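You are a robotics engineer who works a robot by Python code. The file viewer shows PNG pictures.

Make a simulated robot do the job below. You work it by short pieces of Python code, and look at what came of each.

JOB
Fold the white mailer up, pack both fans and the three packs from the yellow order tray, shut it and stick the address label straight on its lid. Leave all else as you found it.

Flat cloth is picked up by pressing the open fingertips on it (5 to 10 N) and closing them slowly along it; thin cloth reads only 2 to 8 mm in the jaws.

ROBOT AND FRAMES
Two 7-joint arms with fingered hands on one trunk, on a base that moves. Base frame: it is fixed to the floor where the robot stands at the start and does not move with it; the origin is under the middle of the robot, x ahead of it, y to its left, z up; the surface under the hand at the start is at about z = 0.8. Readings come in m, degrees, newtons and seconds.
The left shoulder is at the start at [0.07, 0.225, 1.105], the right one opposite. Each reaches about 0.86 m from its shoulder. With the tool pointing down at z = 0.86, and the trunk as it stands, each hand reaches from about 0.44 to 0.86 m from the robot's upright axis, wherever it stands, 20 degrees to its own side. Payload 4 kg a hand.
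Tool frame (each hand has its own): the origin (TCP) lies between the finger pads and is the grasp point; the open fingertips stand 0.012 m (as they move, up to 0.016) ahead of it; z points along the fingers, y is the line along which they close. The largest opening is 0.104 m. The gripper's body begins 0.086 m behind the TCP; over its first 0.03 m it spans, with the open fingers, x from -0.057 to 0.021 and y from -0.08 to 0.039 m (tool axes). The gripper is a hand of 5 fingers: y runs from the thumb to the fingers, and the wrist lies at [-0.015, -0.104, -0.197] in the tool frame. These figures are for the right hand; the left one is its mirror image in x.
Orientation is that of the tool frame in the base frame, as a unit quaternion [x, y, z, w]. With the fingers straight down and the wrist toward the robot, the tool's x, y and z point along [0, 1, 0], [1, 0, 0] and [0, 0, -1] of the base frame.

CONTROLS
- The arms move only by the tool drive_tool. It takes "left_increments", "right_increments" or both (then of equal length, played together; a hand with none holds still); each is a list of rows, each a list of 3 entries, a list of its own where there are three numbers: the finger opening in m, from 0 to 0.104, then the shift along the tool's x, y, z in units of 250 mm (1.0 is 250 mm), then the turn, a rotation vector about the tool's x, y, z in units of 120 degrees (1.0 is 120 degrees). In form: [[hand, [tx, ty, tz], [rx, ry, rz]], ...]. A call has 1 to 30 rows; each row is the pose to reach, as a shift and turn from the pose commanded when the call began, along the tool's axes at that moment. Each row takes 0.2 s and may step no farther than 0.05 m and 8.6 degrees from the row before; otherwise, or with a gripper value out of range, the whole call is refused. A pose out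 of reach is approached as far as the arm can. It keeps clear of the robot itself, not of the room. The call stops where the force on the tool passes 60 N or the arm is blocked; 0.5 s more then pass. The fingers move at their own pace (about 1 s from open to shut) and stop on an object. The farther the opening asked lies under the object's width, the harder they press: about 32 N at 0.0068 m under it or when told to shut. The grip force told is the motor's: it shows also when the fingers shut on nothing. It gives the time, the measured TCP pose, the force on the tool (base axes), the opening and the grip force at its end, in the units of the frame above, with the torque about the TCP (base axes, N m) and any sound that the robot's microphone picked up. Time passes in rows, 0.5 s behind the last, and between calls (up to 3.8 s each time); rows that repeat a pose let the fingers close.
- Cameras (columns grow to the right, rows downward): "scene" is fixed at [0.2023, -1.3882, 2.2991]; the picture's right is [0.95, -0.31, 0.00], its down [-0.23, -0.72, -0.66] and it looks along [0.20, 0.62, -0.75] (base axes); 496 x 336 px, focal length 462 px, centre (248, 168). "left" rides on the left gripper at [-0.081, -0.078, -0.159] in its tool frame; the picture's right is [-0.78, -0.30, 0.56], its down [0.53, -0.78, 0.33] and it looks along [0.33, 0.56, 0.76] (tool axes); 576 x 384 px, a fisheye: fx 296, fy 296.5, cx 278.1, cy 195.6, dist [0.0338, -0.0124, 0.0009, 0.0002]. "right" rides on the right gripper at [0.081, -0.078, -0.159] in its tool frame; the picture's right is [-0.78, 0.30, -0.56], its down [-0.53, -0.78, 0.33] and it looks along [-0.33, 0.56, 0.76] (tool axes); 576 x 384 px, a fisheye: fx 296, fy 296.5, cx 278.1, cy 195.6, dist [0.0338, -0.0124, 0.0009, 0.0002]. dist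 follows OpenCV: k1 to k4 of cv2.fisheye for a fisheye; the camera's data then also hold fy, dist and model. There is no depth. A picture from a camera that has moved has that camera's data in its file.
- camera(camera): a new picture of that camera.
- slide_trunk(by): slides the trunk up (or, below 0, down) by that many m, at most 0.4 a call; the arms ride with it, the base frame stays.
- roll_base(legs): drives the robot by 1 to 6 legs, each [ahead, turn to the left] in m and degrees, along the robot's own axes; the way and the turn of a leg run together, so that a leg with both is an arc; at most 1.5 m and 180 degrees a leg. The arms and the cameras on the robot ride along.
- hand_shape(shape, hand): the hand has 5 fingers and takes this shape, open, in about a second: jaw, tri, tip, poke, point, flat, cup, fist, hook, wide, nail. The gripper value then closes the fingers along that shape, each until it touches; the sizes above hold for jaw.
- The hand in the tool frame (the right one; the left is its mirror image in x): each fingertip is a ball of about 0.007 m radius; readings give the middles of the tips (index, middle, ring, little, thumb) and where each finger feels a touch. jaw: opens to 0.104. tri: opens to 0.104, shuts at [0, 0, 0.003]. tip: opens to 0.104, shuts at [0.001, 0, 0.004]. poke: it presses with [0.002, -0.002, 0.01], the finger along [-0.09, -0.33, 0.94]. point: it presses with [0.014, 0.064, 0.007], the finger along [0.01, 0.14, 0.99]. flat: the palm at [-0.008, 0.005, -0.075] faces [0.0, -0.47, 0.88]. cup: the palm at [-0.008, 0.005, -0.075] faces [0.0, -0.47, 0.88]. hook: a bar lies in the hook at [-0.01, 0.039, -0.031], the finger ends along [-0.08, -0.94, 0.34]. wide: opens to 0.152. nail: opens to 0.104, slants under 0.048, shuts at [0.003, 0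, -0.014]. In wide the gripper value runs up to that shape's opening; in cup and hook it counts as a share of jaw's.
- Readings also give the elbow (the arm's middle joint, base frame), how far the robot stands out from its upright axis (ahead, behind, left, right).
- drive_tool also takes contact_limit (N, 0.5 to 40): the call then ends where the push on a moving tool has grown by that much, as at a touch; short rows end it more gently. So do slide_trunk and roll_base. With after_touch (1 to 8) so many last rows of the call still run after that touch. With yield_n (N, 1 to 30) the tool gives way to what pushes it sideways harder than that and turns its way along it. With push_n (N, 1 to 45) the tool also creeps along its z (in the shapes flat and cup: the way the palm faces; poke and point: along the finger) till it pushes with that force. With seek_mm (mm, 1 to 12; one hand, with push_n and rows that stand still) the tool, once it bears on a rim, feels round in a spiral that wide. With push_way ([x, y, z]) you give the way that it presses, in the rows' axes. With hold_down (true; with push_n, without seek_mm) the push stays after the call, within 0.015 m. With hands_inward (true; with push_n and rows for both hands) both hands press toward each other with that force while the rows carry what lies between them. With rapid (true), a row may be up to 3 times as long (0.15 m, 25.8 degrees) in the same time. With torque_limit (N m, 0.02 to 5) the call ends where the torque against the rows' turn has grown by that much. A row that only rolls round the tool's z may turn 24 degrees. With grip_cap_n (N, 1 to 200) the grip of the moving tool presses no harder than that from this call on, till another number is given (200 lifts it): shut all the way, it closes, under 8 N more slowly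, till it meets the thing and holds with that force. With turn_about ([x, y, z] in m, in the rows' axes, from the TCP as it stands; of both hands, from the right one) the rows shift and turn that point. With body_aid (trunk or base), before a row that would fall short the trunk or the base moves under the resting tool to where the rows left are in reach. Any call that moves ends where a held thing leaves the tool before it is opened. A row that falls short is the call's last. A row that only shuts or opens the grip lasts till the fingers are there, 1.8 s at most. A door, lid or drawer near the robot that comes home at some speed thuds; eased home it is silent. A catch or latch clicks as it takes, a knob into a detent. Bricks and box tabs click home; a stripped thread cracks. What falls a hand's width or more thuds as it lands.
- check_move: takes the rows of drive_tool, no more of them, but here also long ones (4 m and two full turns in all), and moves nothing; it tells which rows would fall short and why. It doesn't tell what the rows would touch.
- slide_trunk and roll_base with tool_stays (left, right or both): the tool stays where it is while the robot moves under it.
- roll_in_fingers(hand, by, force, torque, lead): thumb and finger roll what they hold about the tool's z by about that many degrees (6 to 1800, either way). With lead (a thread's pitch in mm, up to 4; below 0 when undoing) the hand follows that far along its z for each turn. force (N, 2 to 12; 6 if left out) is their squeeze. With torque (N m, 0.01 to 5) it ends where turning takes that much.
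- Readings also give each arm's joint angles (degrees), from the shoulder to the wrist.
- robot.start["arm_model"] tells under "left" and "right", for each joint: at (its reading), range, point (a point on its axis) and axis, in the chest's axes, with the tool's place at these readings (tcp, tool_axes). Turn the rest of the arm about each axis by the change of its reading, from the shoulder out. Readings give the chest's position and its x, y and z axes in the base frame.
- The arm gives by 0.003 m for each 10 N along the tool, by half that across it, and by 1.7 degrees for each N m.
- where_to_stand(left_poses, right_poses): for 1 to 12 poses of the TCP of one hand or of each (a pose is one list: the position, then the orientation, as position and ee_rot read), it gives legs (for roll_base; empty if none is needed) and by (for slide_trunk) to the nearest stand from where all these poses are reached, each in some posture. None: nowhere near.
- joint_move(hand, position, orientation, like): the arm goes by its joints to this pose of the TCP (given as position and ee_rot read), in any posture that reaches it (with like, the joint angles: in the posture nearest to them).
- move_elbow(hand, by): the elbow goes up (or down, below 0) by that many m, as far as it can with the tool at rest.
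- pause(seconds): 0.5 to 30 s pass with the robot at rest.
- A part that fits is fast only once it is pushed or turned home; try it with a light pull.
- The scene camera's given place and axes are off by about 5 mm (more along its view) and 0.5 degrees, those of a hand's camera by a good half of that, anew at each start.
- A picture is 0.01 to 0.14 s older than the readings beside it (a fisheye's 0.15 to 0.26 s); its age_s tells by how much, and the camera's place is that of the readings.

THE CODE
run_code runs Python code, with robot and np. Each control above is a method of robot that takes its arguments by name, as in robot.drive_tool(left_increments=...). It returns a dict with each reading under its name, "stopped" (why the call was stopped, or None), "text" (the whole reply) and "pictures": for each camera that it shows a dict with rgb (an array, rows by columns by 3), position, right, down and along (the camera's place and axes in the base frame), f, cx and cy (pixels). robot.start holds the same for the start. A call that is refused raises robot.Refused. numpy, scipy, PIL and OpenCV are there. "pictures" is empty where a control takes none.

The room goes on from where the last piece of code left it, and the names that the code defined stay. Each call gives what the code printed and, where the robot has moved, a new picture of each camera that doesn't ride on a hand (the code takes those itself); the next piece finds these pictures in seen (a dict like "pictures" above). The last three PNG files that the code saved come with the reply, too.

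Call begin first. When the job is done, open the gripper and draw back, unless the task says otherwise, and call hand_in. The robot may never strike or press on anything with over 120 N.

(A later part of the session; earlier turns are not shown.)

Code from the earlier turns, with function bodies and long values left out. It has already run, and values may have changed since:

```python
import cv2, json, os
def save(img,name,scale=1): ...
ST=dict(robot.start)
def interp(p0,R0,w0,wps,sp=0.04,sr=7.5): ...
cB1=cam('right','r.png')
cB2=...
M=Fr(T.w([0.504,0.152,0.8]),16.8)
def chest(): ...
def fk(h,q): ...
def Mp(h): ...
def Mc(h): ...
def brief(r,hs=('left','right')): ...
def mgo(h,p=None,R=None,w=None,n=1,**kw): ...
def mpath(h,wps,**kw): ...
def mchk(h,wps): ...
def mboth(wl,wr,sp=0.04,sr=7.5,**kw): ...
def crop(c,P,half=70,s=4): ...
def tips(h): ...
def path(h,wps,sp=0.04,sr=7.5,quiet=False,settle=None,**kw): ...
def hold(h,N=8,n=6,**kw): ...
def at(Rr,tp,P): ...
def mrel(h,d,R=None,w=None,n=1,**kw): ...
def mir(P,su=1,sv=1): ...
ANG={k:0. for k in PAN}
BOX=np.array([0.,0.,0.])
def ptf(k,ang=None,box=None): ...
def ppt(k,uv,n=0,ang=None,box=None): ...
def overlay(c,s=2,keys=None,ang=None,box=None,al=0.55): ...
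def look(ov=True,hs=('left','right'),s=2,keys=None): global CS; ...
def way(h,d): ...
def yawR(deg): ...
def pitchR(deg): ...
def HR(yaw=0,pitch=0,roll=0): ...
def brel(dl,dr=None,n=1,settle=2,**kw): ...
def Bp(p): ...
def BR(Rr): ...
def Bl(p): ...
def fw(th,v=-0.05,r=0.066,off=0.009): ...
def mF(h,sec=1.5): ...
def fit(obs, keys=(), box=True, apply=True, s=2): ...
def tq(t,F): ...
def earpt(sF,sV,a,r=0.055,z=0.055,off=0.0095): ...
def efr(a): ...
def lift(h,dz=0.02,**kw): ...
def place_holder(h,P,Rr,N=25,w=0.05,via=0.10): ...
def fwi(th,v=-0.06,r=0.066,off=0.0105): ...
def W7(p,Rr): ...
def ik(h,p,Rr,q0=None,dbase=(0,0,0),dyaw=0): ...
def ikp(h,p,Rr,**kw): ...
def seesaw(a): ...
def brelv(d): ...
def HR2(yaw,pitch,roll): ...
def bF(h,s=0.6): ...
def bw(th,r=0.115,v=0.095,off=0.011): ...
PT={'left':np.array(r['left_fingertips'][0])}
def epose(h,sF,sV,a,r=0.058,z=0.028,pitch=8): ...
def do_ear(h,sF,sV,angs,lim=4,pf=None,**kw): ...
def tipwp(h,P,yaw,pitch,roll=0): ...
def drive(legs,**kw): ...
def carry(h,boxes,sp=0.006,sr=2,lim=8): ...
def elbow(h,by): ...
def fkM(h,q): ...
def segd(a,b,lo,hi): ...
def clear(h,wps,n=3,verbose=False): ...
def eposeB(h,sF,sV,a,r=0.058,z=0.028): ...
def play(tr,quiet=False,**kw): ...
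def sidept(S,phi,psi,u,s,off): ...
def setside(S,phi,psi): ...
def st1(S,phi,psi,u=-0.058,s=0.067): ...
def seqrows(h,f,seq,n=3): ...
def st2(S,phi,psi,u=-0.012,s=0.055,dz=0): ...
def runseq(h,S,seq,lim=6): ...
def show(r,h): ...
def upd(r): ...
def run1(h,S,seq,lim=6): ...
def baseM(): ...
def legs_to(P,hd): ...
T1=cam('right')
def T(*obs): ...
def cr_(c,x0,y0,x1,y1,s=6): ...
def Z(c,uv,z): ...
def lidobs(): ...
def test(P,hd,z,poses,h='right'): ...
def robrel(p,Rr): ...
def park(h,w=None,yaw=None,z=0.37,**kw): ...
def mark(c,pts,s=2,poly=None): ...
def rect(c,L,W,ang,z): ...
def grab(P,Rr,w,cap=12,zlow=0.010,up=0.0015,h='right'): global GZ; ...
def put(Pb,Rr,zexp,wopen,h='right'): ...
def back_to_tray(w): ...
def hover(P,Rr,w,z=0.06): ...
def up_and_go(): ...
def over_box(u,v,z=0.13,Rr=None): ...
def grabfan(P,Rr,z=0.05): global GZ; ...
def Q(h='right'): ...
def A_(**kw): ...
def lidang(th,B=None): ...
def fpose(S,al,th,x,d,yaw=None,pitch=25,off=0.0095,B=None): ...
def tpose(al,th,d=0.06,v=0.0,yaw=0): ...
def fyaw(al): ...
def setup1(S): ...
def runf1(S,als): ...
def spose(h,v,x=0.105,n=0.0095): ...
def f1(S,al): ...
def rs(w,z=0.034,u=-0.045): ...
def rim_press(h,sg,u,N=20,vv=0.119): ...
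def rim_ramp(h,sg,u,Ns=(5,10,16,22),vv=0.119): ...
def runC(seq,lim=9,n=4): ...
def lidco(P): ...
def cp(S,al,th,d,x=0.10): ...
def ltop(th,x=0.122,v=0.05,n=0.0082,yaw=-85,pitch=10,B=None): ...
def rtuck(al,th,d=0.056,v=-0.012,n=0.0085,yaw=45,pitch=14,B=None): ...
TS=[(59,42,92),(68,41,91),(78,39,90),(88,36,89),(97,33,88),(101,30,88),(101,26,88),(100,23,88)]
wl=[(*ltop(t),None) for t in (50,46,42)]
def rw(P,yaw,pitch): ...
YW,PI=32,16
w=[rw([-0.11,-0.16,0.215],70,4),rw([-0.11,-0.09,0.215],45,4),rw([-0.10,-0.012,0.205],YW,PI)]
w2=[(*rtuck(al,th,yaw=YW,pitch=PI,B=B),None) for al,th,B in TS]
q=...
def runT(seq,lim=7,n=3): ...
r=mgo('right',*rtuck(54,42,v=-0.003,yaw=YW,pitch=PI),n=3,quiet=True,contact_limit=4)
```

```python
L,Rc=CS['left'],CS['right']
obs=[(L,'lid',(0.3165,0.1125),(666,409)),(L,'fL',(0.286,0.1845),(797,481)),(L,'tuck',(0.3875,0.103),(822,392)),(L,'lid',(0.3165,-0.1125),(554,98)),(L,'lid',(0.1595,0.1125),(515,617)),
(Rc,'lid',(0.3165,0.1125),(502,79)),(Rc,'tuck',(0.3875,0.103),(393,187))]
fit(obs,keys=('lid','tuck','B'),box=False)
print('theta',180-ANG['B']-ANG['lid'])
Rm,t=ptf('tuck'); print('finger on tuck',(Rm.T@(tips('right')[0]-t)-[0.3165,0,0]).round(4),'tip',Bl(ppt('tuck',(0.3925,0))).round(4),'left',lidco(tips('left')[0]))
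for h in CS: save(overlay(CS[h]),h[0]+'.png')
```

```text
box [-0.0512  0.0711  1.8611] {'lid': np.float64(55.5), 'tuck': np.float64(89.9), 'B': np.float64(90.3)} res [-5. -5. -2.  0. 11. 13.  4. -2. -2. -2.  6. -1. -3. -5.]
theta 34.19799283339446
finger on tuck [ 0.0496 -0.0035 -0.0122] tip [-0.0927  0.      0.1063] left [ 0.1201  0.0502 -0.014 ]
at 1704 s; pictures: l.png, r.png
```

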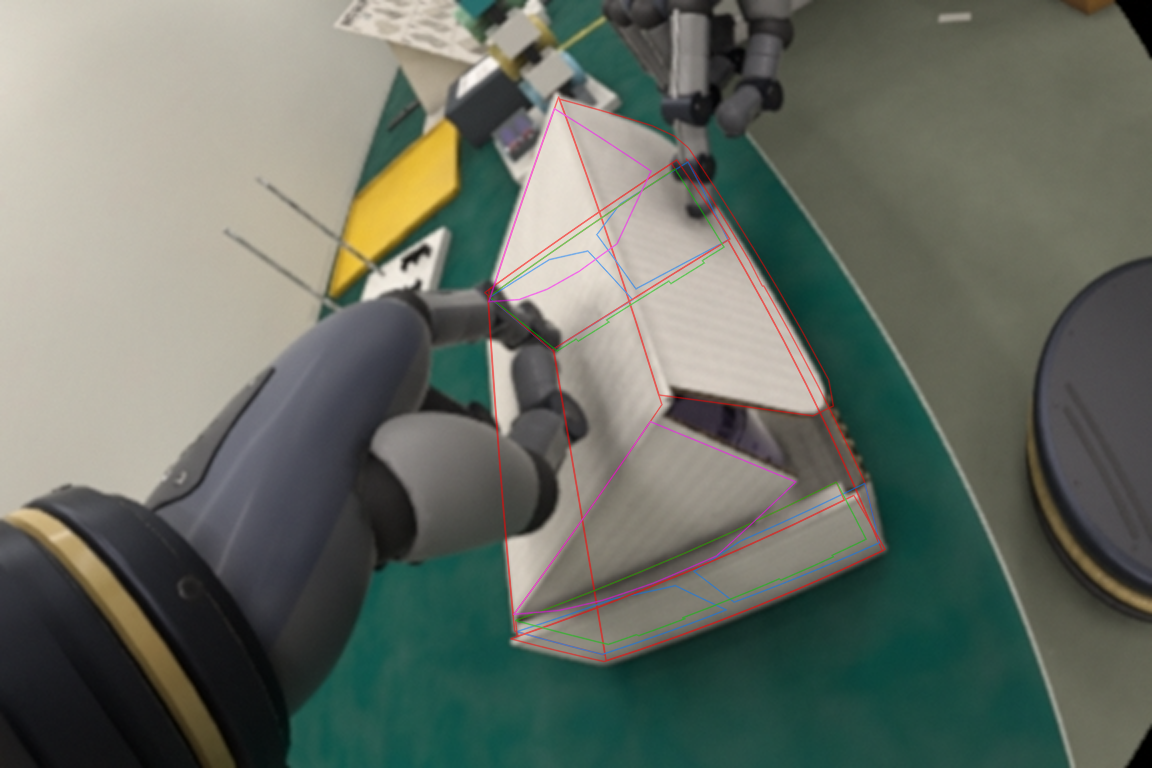

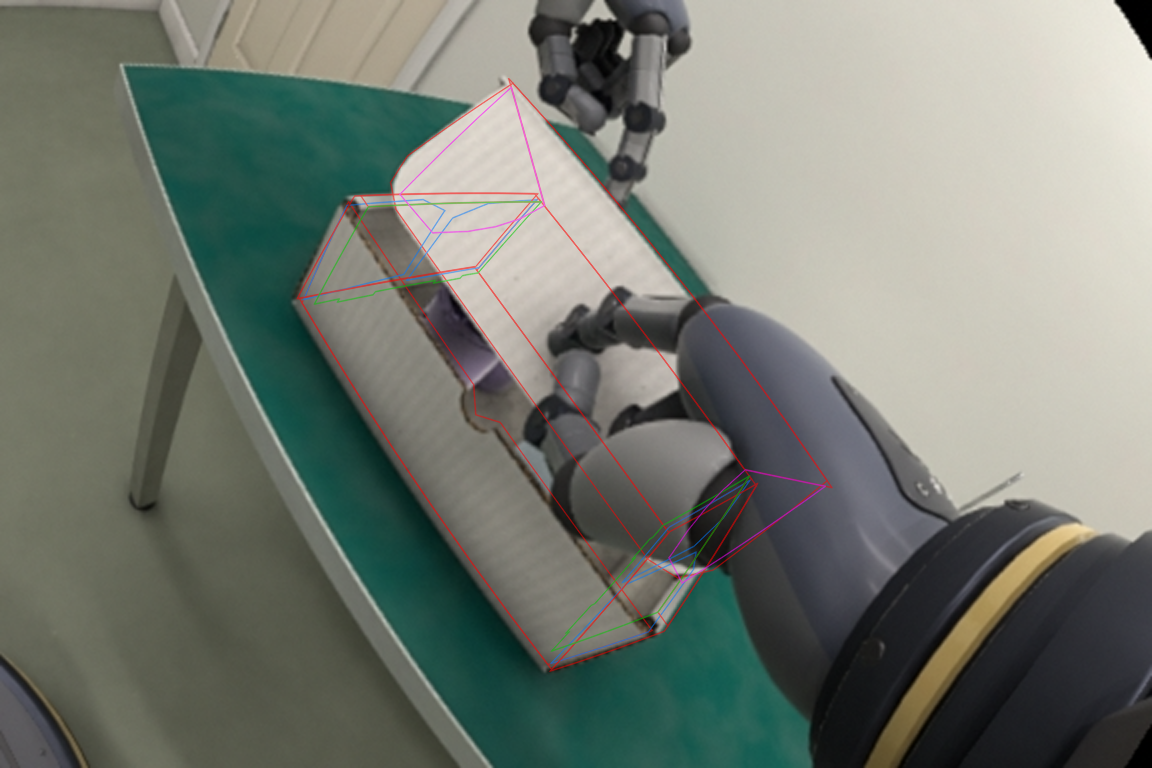

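```python
ok=runT([(88,36,89),(97,33.5,88),(100,31,88)])
ANG['tuck']=101; ANG['lid']=lidang(29.5)
look()
```

```text
(97, 33.5, 88) None [array([ 0.2, -0.3, -0.2]), array([-3.4,  0.6,  1.9])] [array([-0.0128,  0.0506,  0.1562]), array([-0.0816, -0.0031,  0.1229])] [None, [True, False, False, False, False]]
(100, 31, 88) None [array([-0.1, -0.1, -0.1]), array([-3. ,  0.2,  2.3])] [array([-0.0152,  0.05  ,  0.151 ]), array([-0.0801, -0.0019,  0.115 ])] [None, [True, False, False, False, False]]
at 1707 s; pictures: scene, l.png, r.png
```

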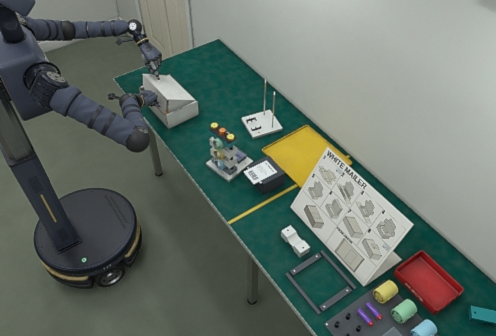

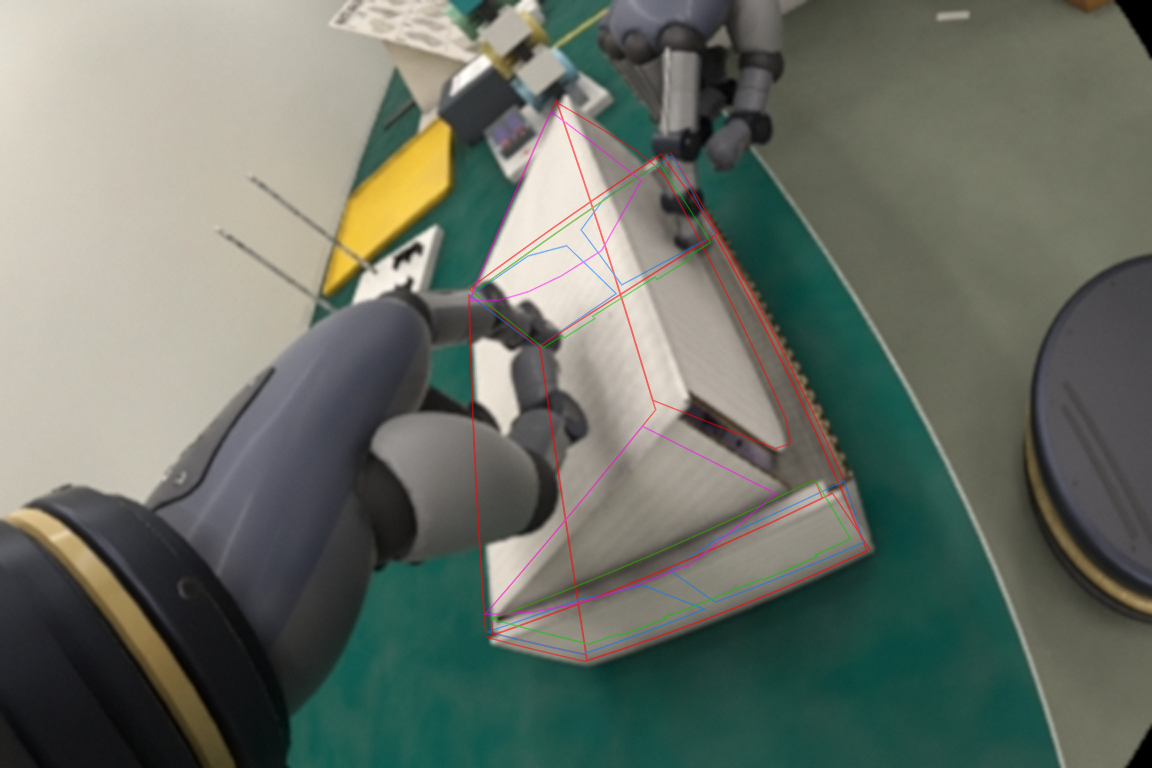

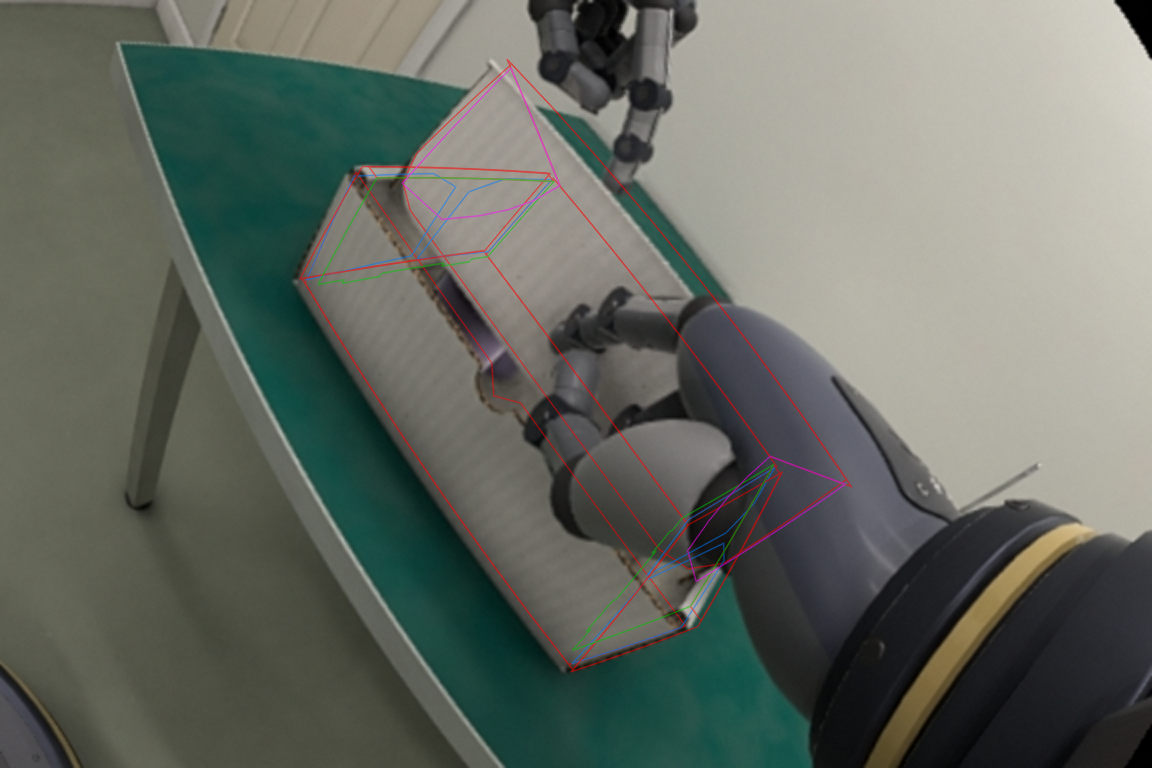

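```python
ANG['B']=90
pr,Rr=Mc('right')
d1=yawR(BOX[2]).apply([-0.002,0,-0.016])
r=mboth([(*ltop(20),None,6)],[(pr+d1,None,None,6)],sp=0.02,sr=4,quiet=True,contact_limit=6)
print(r['stopped'],bF('left'),bF('right'),[Bl(tips(h)[0]).round(4) for h in ('left','right')])
if r['stopped'] is None:
    d2=yawR(BOX[2]).apply([-0.014,0,0.0]); d3=yawR(BOX[2]).apply([-0.035,0,0.012])
    r=mboth([(*ltop(17),None,4),(*ltop(15),None,3)],[(pr+d1+d2,None,None,4),(pr+d1+d3,None,None,3)],sp=0.02,sr=4,quiet=True,contact_limit=7)
    print(r['stopped'],bF('left'),bF('right'),[Bl(tips(h)[0]).round(4) for h in ('left','right')])
ANG['tuck']=95; ANG['lid']=lidang(15)
look()
```

```text
None [1.4 0.8 1.8] [-2.7  0.6 -0.5] [array([-0.0291,  0.0497,  0.1322]), array([-0.0825, -0.0048,  0.0948])]
None [ 0.9 -0.7  2.1] [ 0.3  0.2 -0.1] [array([-0.0339,  0.0511,  0.1205]), array([-0.1141, -0.0055,  0.1089])]
at 1713 s; pictures: scene, l.png, r.png
```

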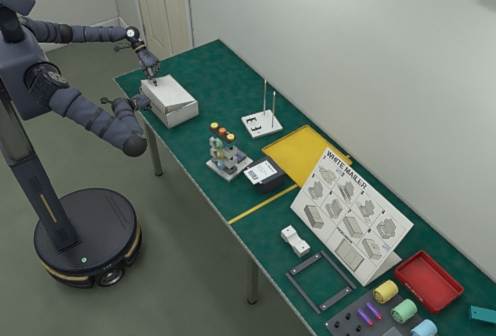

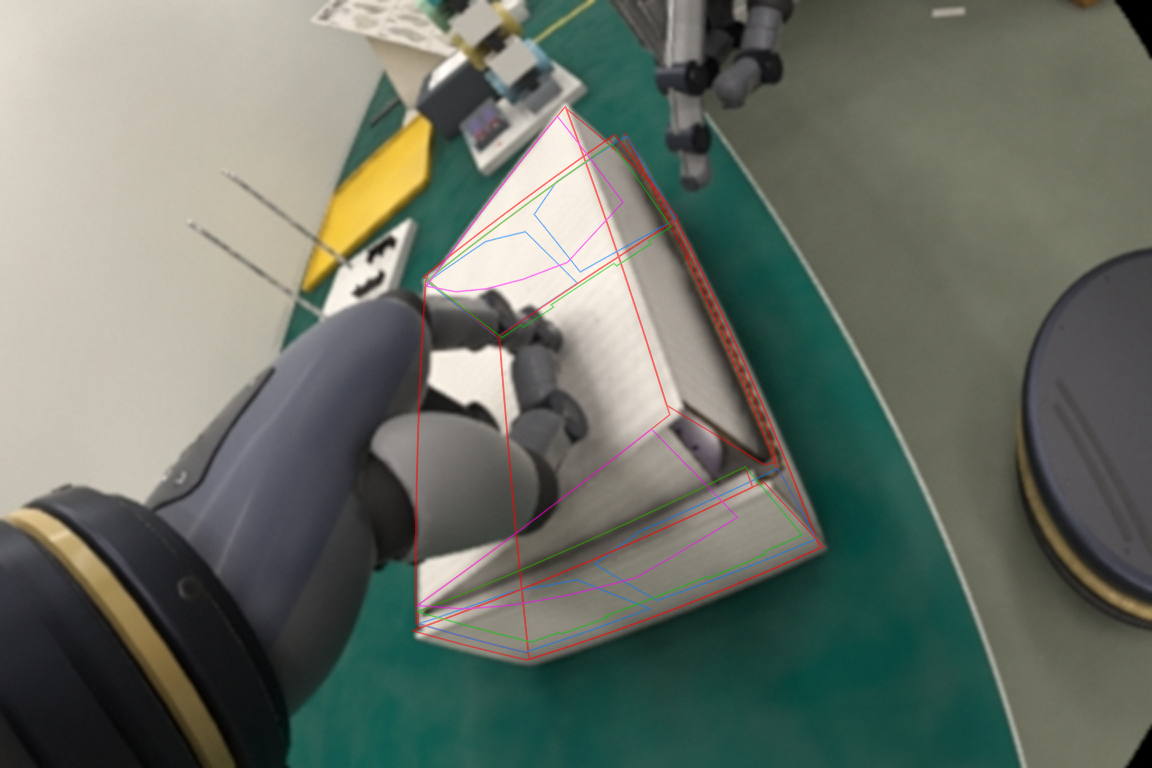

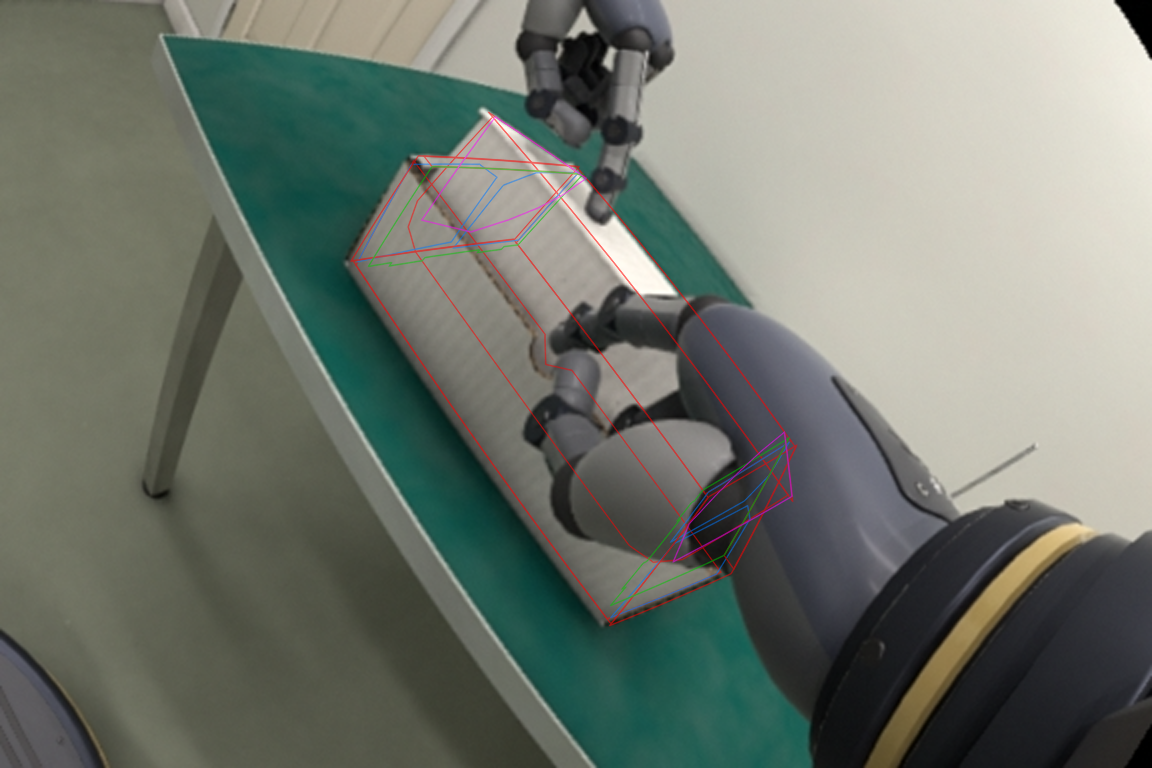

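```python
mrel('right',[-0.02,-0.01,0.04],quiet=True)
for t in (11,7,4,2,0.5,-1):
    r=mgo('left',*ltop(t,x=0.126),n=2,quiet=True,contact_limit=5); f=bF('left'); print(t,r['stopped'],f,Bl(tips('left')[0]).round(4),[x is not None for x in ST['left_touch']] if ST['left_touch'] else None); ANG['lid']=lidang(t)
    if r['stopped'] or f[2]>6: break
ANG['tuck']=90
look()
```

```text
11 None [1.4 0.5 1.6] [-0.0415  0.0505  0.1145] [True, False, False, False, False]
7 None [0.9 0.5 1.1] [-0.0414  0.0496  0.1063] [True, False, False, False, False]
4 None [0.4 0.2 1.7] [-0.0438  0.0508  0.0999] [True, False, False, False, False]
2 None [ 0.6 -0.4  0.9] [-0.0455  0.0498  0.0961] [True, False, False, False, False]
0.5 None [ 0.  -0.8  1.3] [-0.0452  0.0517  0.0915] [True, False, False, False, False]
-1 None [-0.3 -0.3  1.1] [-0.0456  0.0525  0.0867] [True, False, False, False, False]
at 1723 s; pictures: scene, l.png, r.png
```

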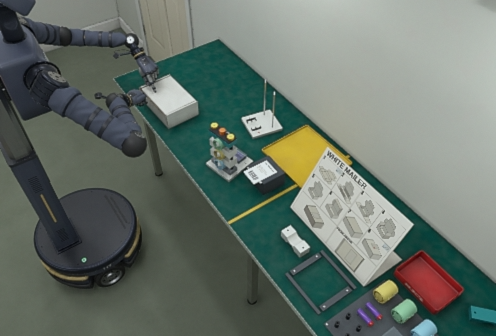

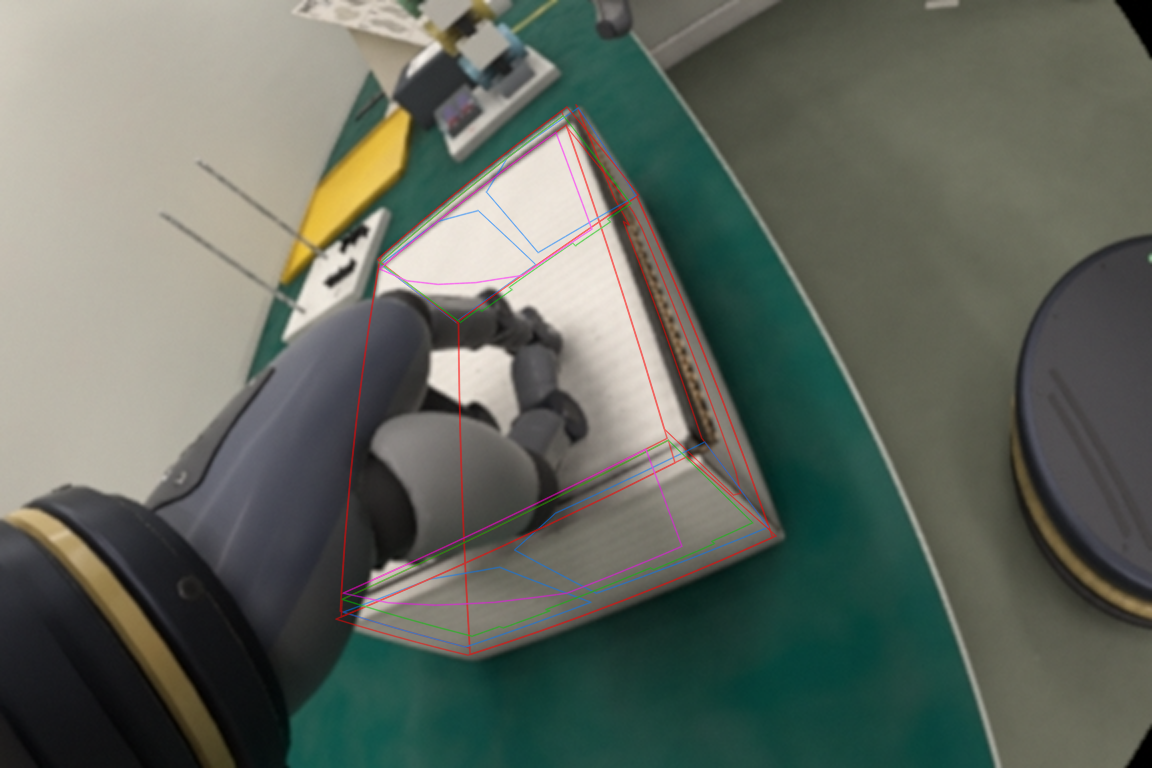

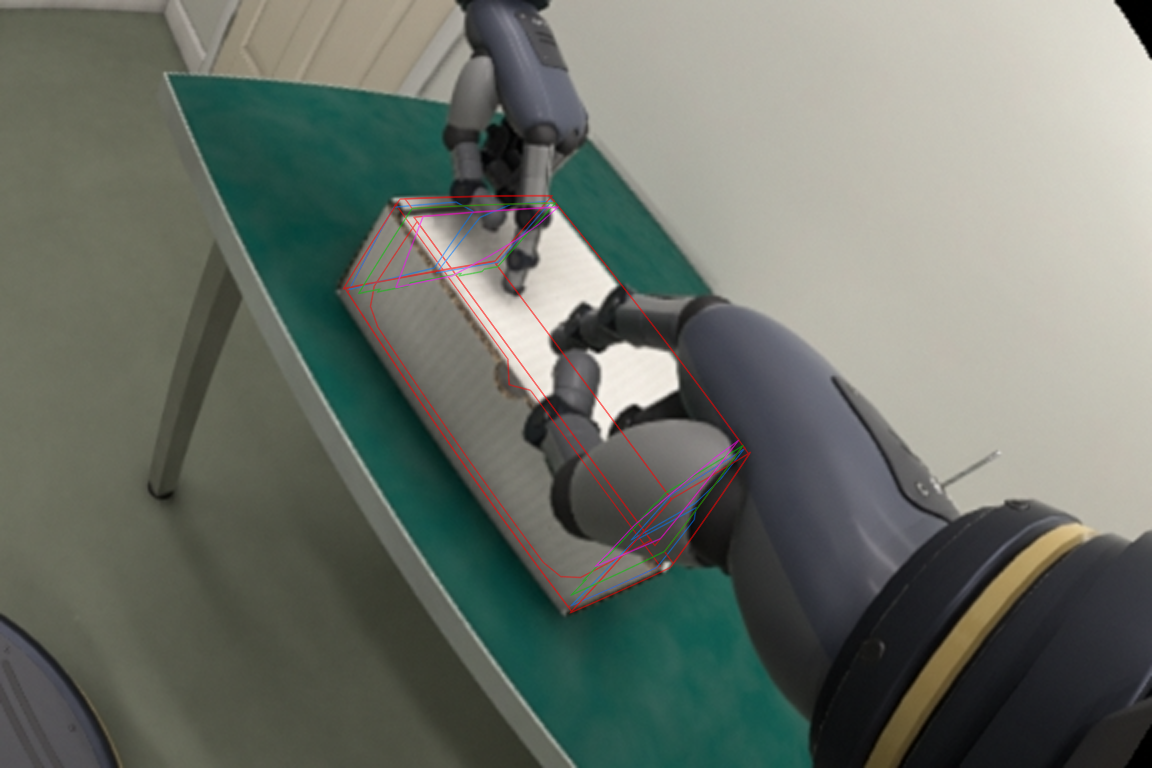

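```python
for i in range(6):
    r=mrel('left',[0,0,-0.001],n=2,quiet=True,contact_limit=4); f=bF('left'); print(r['stopped'],f,Bl(tips('left')[0]).round(4))
    if r['stopped'] or f[2]>3.5: break
print(bF('left',5))
for i in range(5):
    r=mrel('left',[0,0,0.003],n=2,quiet=True); f=bF('left'); print(r['stopped'],f,Bl(tips('left')[0]).round(4),ST['left_touch'])
mrel('left',[0,0.01,0.03],quiet=True)
look(ov=False)
```

```text
None [0.1 0.2 0.7] [-0.044   0.0502  0.0871]
None [0.1 0.8 1. ] [-0.0437  0.0504  0.087 ]
None [0.1 0.8 2.6] [-0.0436  0.0494  0.0866]
None [-0.5  0.3  3. ] [-0.0435  0.049   0.0864]
  dev left [0.002  0.     0.0035] 0.4 deg
None [-0.6  0.7  4.9] [-0.0435  0.0489  0.0859]
[-0.2  1.   5.1]
None [-0.1 -0.6  2.3] [-0.0447  0.0508  0.0861] [[-0.0135, 0.0614, 0.0064], None, None, None, None]
None [-0.1  0.   0.3] [-0.0458  0.0504  0.0867] None
None [-0.1  0.4  0.2] [-0.045   0.0521  0.0896] None
None [-0.1 -0.   0.2] [-0.0458  0.0521  0.0927] None
None [-0.1 -0.1  0. ] [-0.0435  0.0511  0.0966] None
at 1744 s; pictures: scene, l.png, r.png
```

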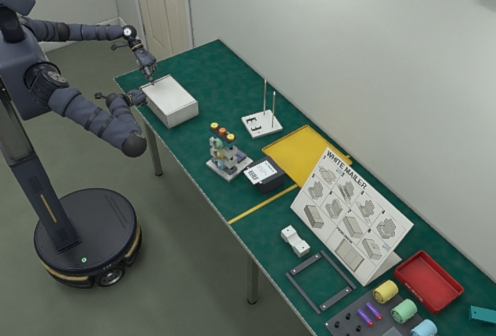

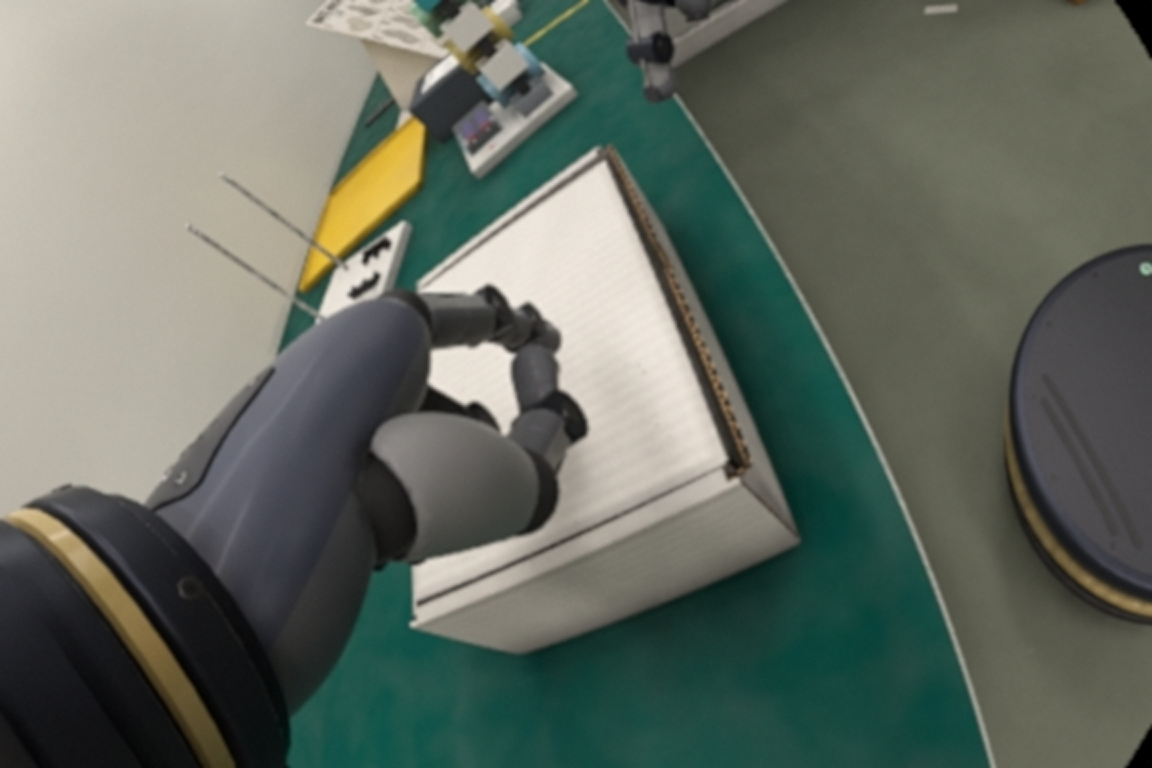

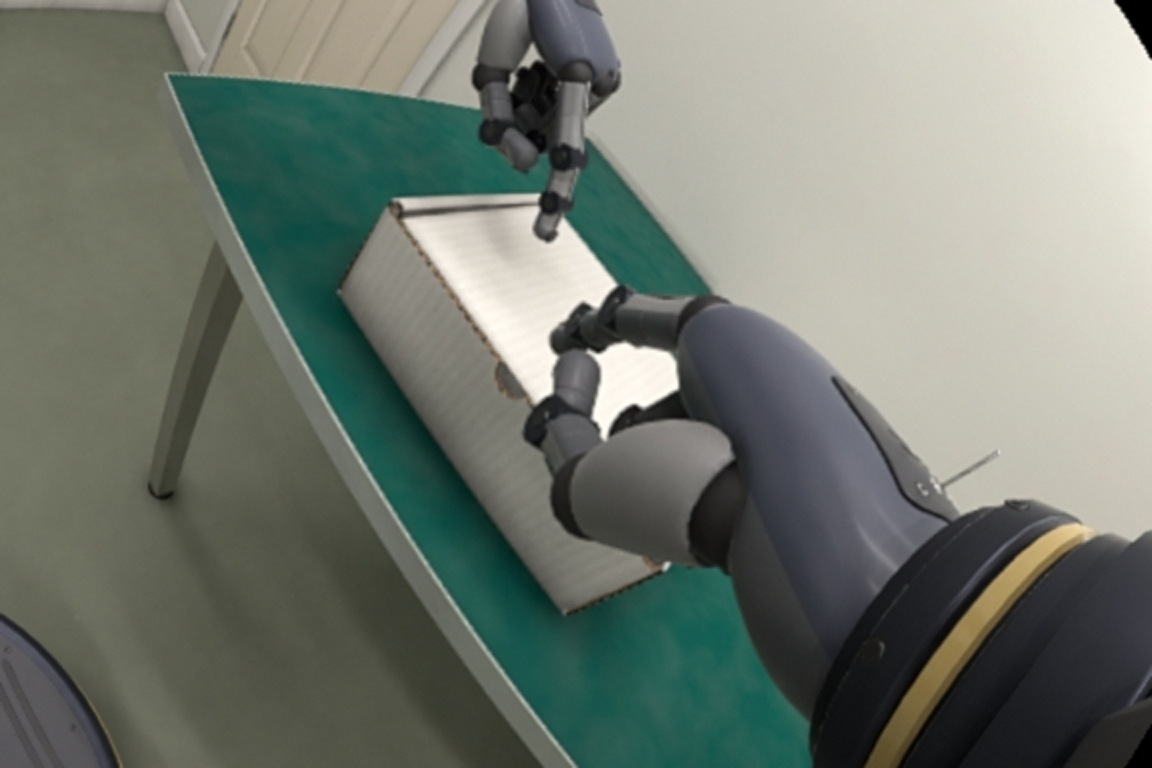

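```python
save(T1['rgb'],'a.png',2)
sc=seen['scene']
save(cv2.resize(sc['rgb'][135:215,215:305],None,fx=10,fy=10,interpolation=cv2.INTER_CUBIC),'b.png')
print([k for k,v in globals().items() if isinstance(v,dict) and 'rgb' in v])
print(M.l(T1['position']))
```

```text
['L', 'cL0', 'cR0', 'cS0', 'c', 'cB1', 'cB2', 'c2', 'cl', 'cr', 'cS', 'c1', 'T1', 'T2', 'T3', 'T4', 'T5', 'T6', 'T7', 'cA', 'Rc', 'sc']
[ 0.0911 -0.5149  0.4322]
at 1744 s; pictures: a.png, b.png
```

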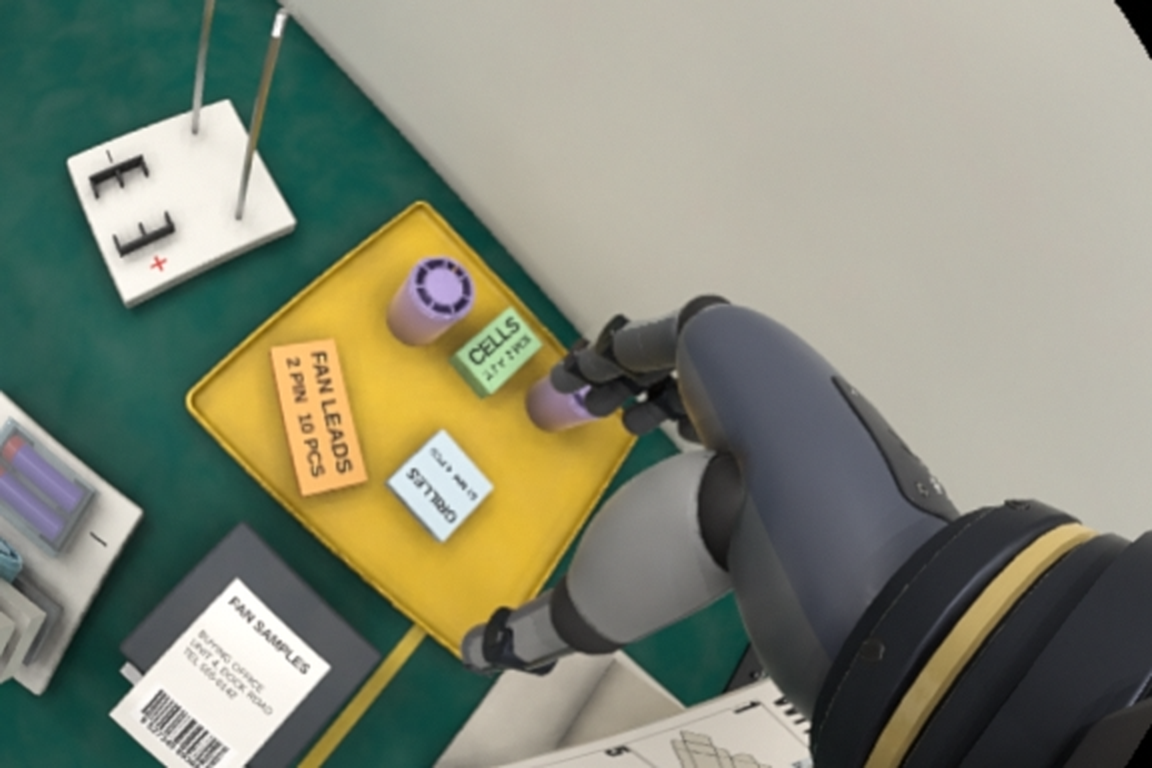

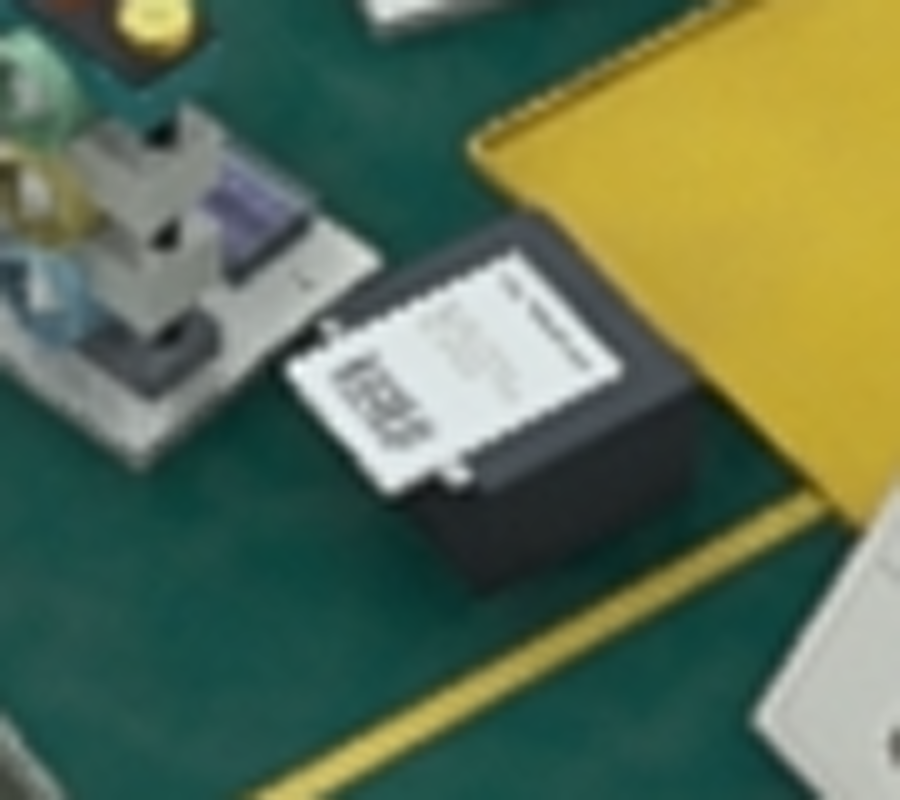

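```python
save(cB1['rgb'],'a.png',2); save(cB2['rgb'],'b.png',2)
save(cv2.resize(sc['rgb'][140:295,280:425],None,fx=7,fy=7,interpolation=cv2.INTER_CUBIC),'c.png')
```

```text
at 1744 s; pictures: a.png, b.png, c.png
```

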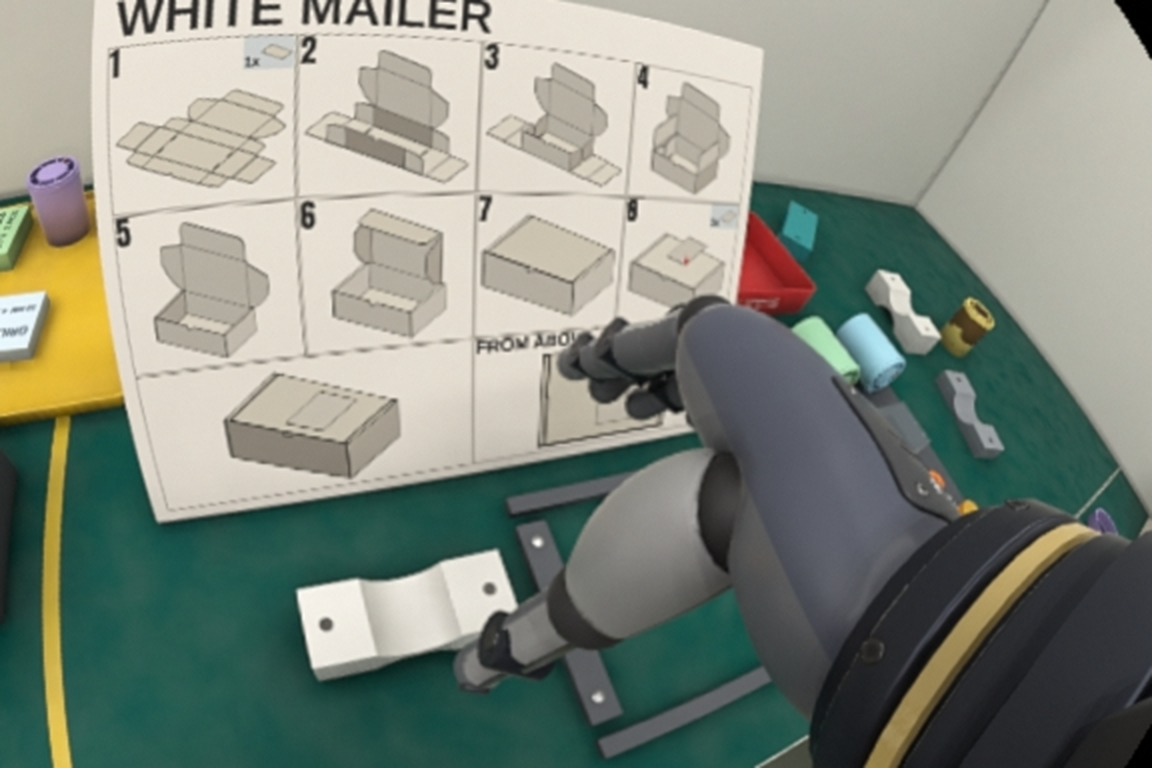

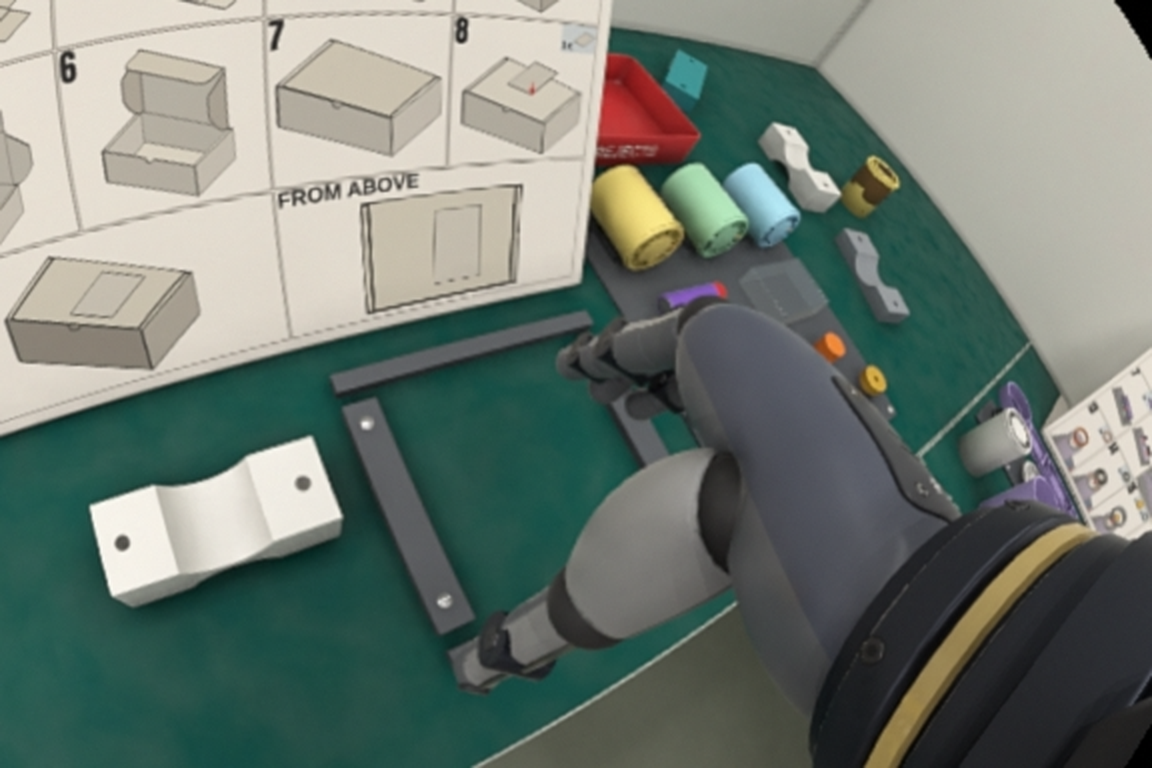

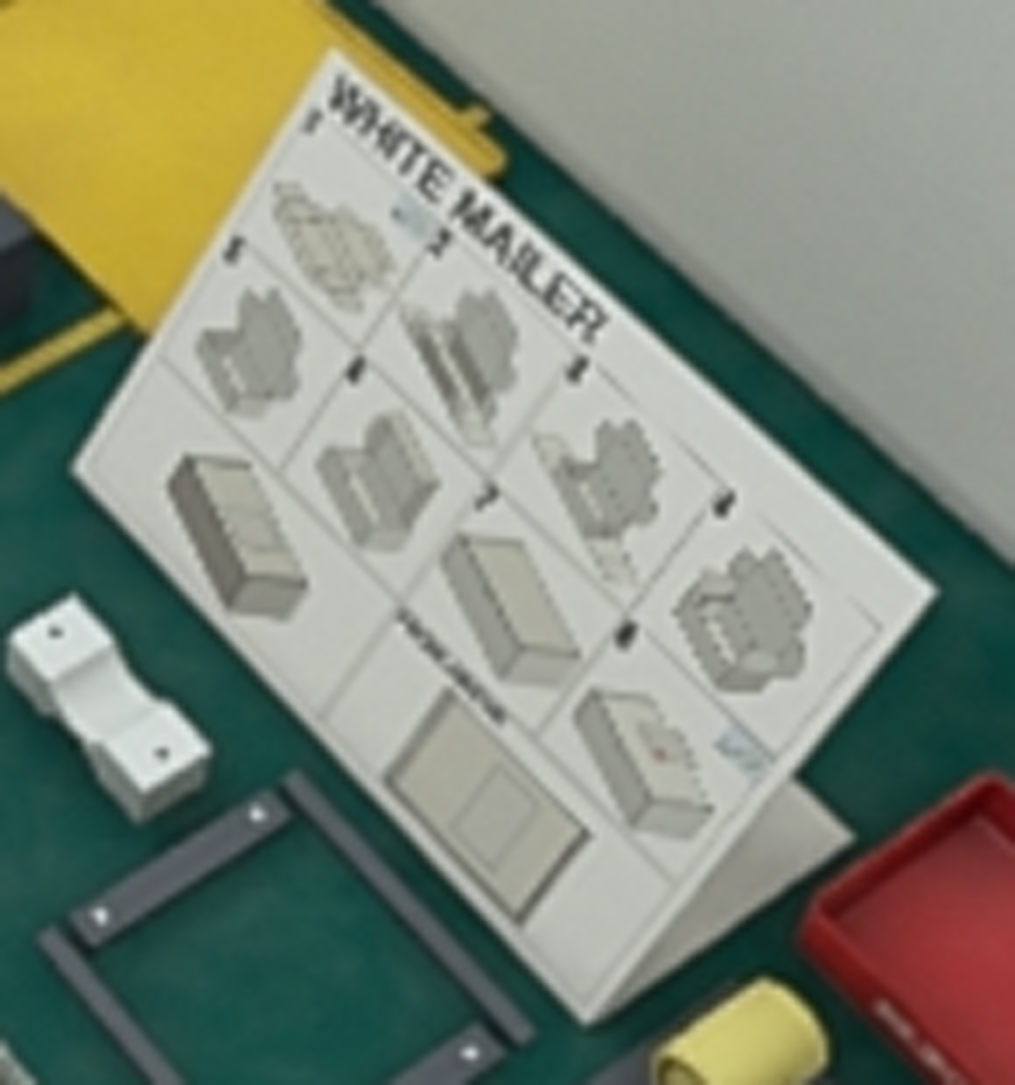

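```python
def s2(x,y): return (2*(215+(x+.5)/10)-.5,2*(135+(y+.5)/10)-.5)
for nm,a,b_ in (('farL',(237,578),(514,250)),('farR',(331,667),(624,370)),('nearL',(110,714),(286,370)),('boxfarL',(243,523),(528,208)),('boxfarR',(380,656),(700,372)),('barL',(122,670),(322,328))):
    print(nm,T((T1,a),(sc,s2(*b_))))
for z in (0.08,0.09,0.1):
    print(z,[Z(sc,s2(*q),z).round(4) for q in ((514,250),(624,370),(286,370),(388,494),(484,492))])
print('foot',Z(sc,s2(482,592),0),Z(sc,s2(692,480),0))
print(baseM(),Q('left'),Q('right'),Mp('left')[0],Mp('right')[0],ST['trunk travel'] if 'trunk travel' in ST else [k for k in ST if 'trunk' in k])
```

```text
farL (array([ 0.0873, -0.5273,  0.0696]), [0.0044, 0.0044])
farR (array([ 0.086, -0.604,  0.068]), [0.0035, 0.0035])
nearL (array([-0.0265, -0.5246,  0.0639]), [0.004, 0.004])
boxfarL (array([ 0.1119, -0.5071,  0.0625]), [0.0062, 0.0062])
boxfarR (array([ 0.1105, -0.6229,  0.0691]), [0.0035, 0.0035])
barL (array([-0.001 , -0.5137,  0.0633]), [0.004, 0.004])
0.08 [array([ 0.078 , -0.5322,  0.08  ]), array([ 0.0762, -0.6104,  0.08  ]), array([-0.0365, -0.5328,  0.08  ]), array([-0.0396, -0.6091,  0.08  ]), array([-0.0077, -0.6298,  0.08  ])]
0.09 [array([ 0.0724, -0.5393,  0.09  ]), array([ 0.0706, -0.617 ,  0.09  ]), array([-0.0412, -0.5399,  0.09  ]), array([-0.0443, -0.6157,  0.09  ]), array([-0.0126, -0.6363,  0.09  ])]
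0.1 [array([ 0.0669, -0.5465,  0.1   ]), array([ 0.0651, -0.6236,  0.1   ]), array([-0.046, -0.547,  0.1  ]), array([-0.049 , -0.6223,  0.1   ]), array([-0.0176, -0.6427,  0.1   ])]
foot [ 0.0003 -0.6206  0.    ] [ 0.1074 -0.6224  0.    ]
(array([-0.636 ,  0.0732]), -0.1999999999999993) [ 45  37 -54  81  95 -61 -61] [ 47  50 -90 131  -1 -54  68] [-0.0927  0.1916  0.1144] [-0.2279  0.0067  0.132 ] ['trunk travel left (down, up)']
at 1744 s; pictures: none, as the robot has not moved
```

```python
print(ST['trunk travel left (down, up)'], M.l(chest()[0]))
b,h0=baseM(); cz=M.l(chest()[0])[2]
poses={'pre':(np.array([-0.10,-0.565,0.085]),HR(0,60)),'pick':(np.array([-0.016,-0.565,0.066]),HR(0,66)),'lift':(np.array([-0.10,-0.565,0.20]),HR(0,66))}
for P,hd,z in (((-0.72,-0.36),0,0.33),((-0.76,-0.36),0,0.33),((-0.76,-0.36),0,0.25),((-0.72,-0.25),0,0.3),((-0.72,-0.20),-20,0.3),((-0.70,-0.45),0,0.3)):
    test(P,hd,z,poses)
```

```text
[-0.789, 0.151] [-0.6352  0.0726  0.4936]
stand (-0.72, -0.36) 0 0.33
   pre [ 46.  51. -79. 109. -50. -63. 109.] err 0 0 elbow [-0.49 -0.83  0.18] tower 0.204
   pick [ 49.  40. -80.  86. -60. -57. 123.] err 0 0 elbow [-0.45 -0.78  0.16] tower 0.13
   lift [ 56.  55. -78. 119. -41. -65. 102.] err 0 0 elbow [-0.48 -0.85  0.22] tower 0.204
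stand (-0.76, -0.36) 0 0.33
   pre [ 48.  47. -78. 101. -49. -58. 110.] err 0 0 elbow [-0.51 -0.81  0.17] tower 0.204
   pick [ 52.  35. -80.  76. -62. -53. 127.] err 0 0 elbow [-0.47 -0.76  0.16] tower 0.13
   lift [ 59.  52. -79. 111. -40. -61. 104.] err 0 0 elbow [-0.5  -0.83  0.22] tower 0.204
stand (-0.76, -0.36) 0 0.25
   pre [ 52.  50. -71. 110. -36. -57.  98.] err 0 0 elbow [-0.51 -0.83  0.12] tower 0.204
   pick [ 54.  40. -72.  87. -51. -49. 112.] err 0 0 elbow [-0.47 -0.78  0.1 ] tower 0.13
   lift [ 64.  53. -70. 116. -27. -60.  92.] err 0 0 elbow [-0.49 -0.84  0.16] tower 0.204
stand (-0.72, -0.25) 0 0.3
   pre [ 47.  67. -77. 110. -51. -52. 122.] err 0 0 elbow [-0.54 -0.77  0.2 ] tower 0.204
   pick [ 50.  54. -77.  87. -64. -48. 134.] err 0 0 elbow [-0.48 -0.73  0.17] tower 0.13
   lift [ 58.  73. -75. 119. -42. -51. 114.] err 0 0 elbow [-0.55 -0.79  0.24] tower 0.204
stand (-0.72, -0.2) -20 0.3
   pre [ 49.  41. -67.  90. -57. -28. 116.] err 0 0 elbow [-0.61 -0.69  0.13] tower 0.204
   pick [ 58.  26. -78.  62. -84. -33. 150.] err 0 0 elbow [-0.53 -0.64  0.14] tower 0.13
   lift [ 72.  47. -86.  99. -45. -38. 120.] err 0 0 elbow [-0.59 -0.73  0.23] tower 0.204
stand (-0.7, -0.45) 0 0.3
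   pre [ 47.  39. -79. 114. -45. -73.  95.] err 0 0 elbow [-0.43 -0.87  0.12] tower 0.204
   pick [ 50.  32. -80.  92. -54. -64. 108.] err 0 0 elbow [-0.4  -0.83  0.12] tower 0.13
   lift [ 57.  41. -76. 123. -37. -77.  87.] err 0 0 elbow [-0.41 -0.88  0.16] tower 0.204
at 1744 s; pictures: none, as the robot has not moved
```

```python
print('start in M',M.l([0,0,0.8]))
wl=[(Mc('left')[0]+[0,0.01,0.05],None,None),(*robrel([0.48,0.22,0.28],HR(-50,10)),None)]
wr=[(Mc('right')[0]+[0,-0.01,0.03],None,None),(*robrel([0.46,-0.17,0.24],HR(20,20)),None)]
if mchk('left',wl) and mchk('right',wr) and clear('right',wr)>0.02:
    mpath('left',wl,sp=0.03,sr=6,quiet=True); mpath('right',wr,sp=0.03,sr=6,quiet=True)
print(Q('left'),Q('right'),[ (k,ST[k]) for k in ST if 'stands' in k])
look(ov=False)
print(Z(CS['left'],(1100,60),-0.8))
```

```text
start in M [-0.5024 -0.1573  0.    ]
left every row is in reach
right every row is in reach
right clearance {'tower': (np.float64(0.224), array([-0.18, -0.1 ,  0.24])), 'rod1': (np.float64(0.455), array([-0.18, -0.1 ,  0.24])), 'rod2': (np.float64(0.465), array([-0.18, -0.1 ,  0.24])), 'board': (np.float64(0.504), array([-0.23, -0.  ,  0.16])), 'printer': (np.float64(0.404), array([-0.23,  0.  ,  0.15]))}
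[ 44  71 -44 121  85 -51  -9] [ 57  69 -80 139  14 -55  70] [('stands out', [0.532, 0.27, 0.609, 0.59])]
[-0.6603 -1.4513 -0.8   ]
at 1748 s; pictures: scene, l.png, r.png
```

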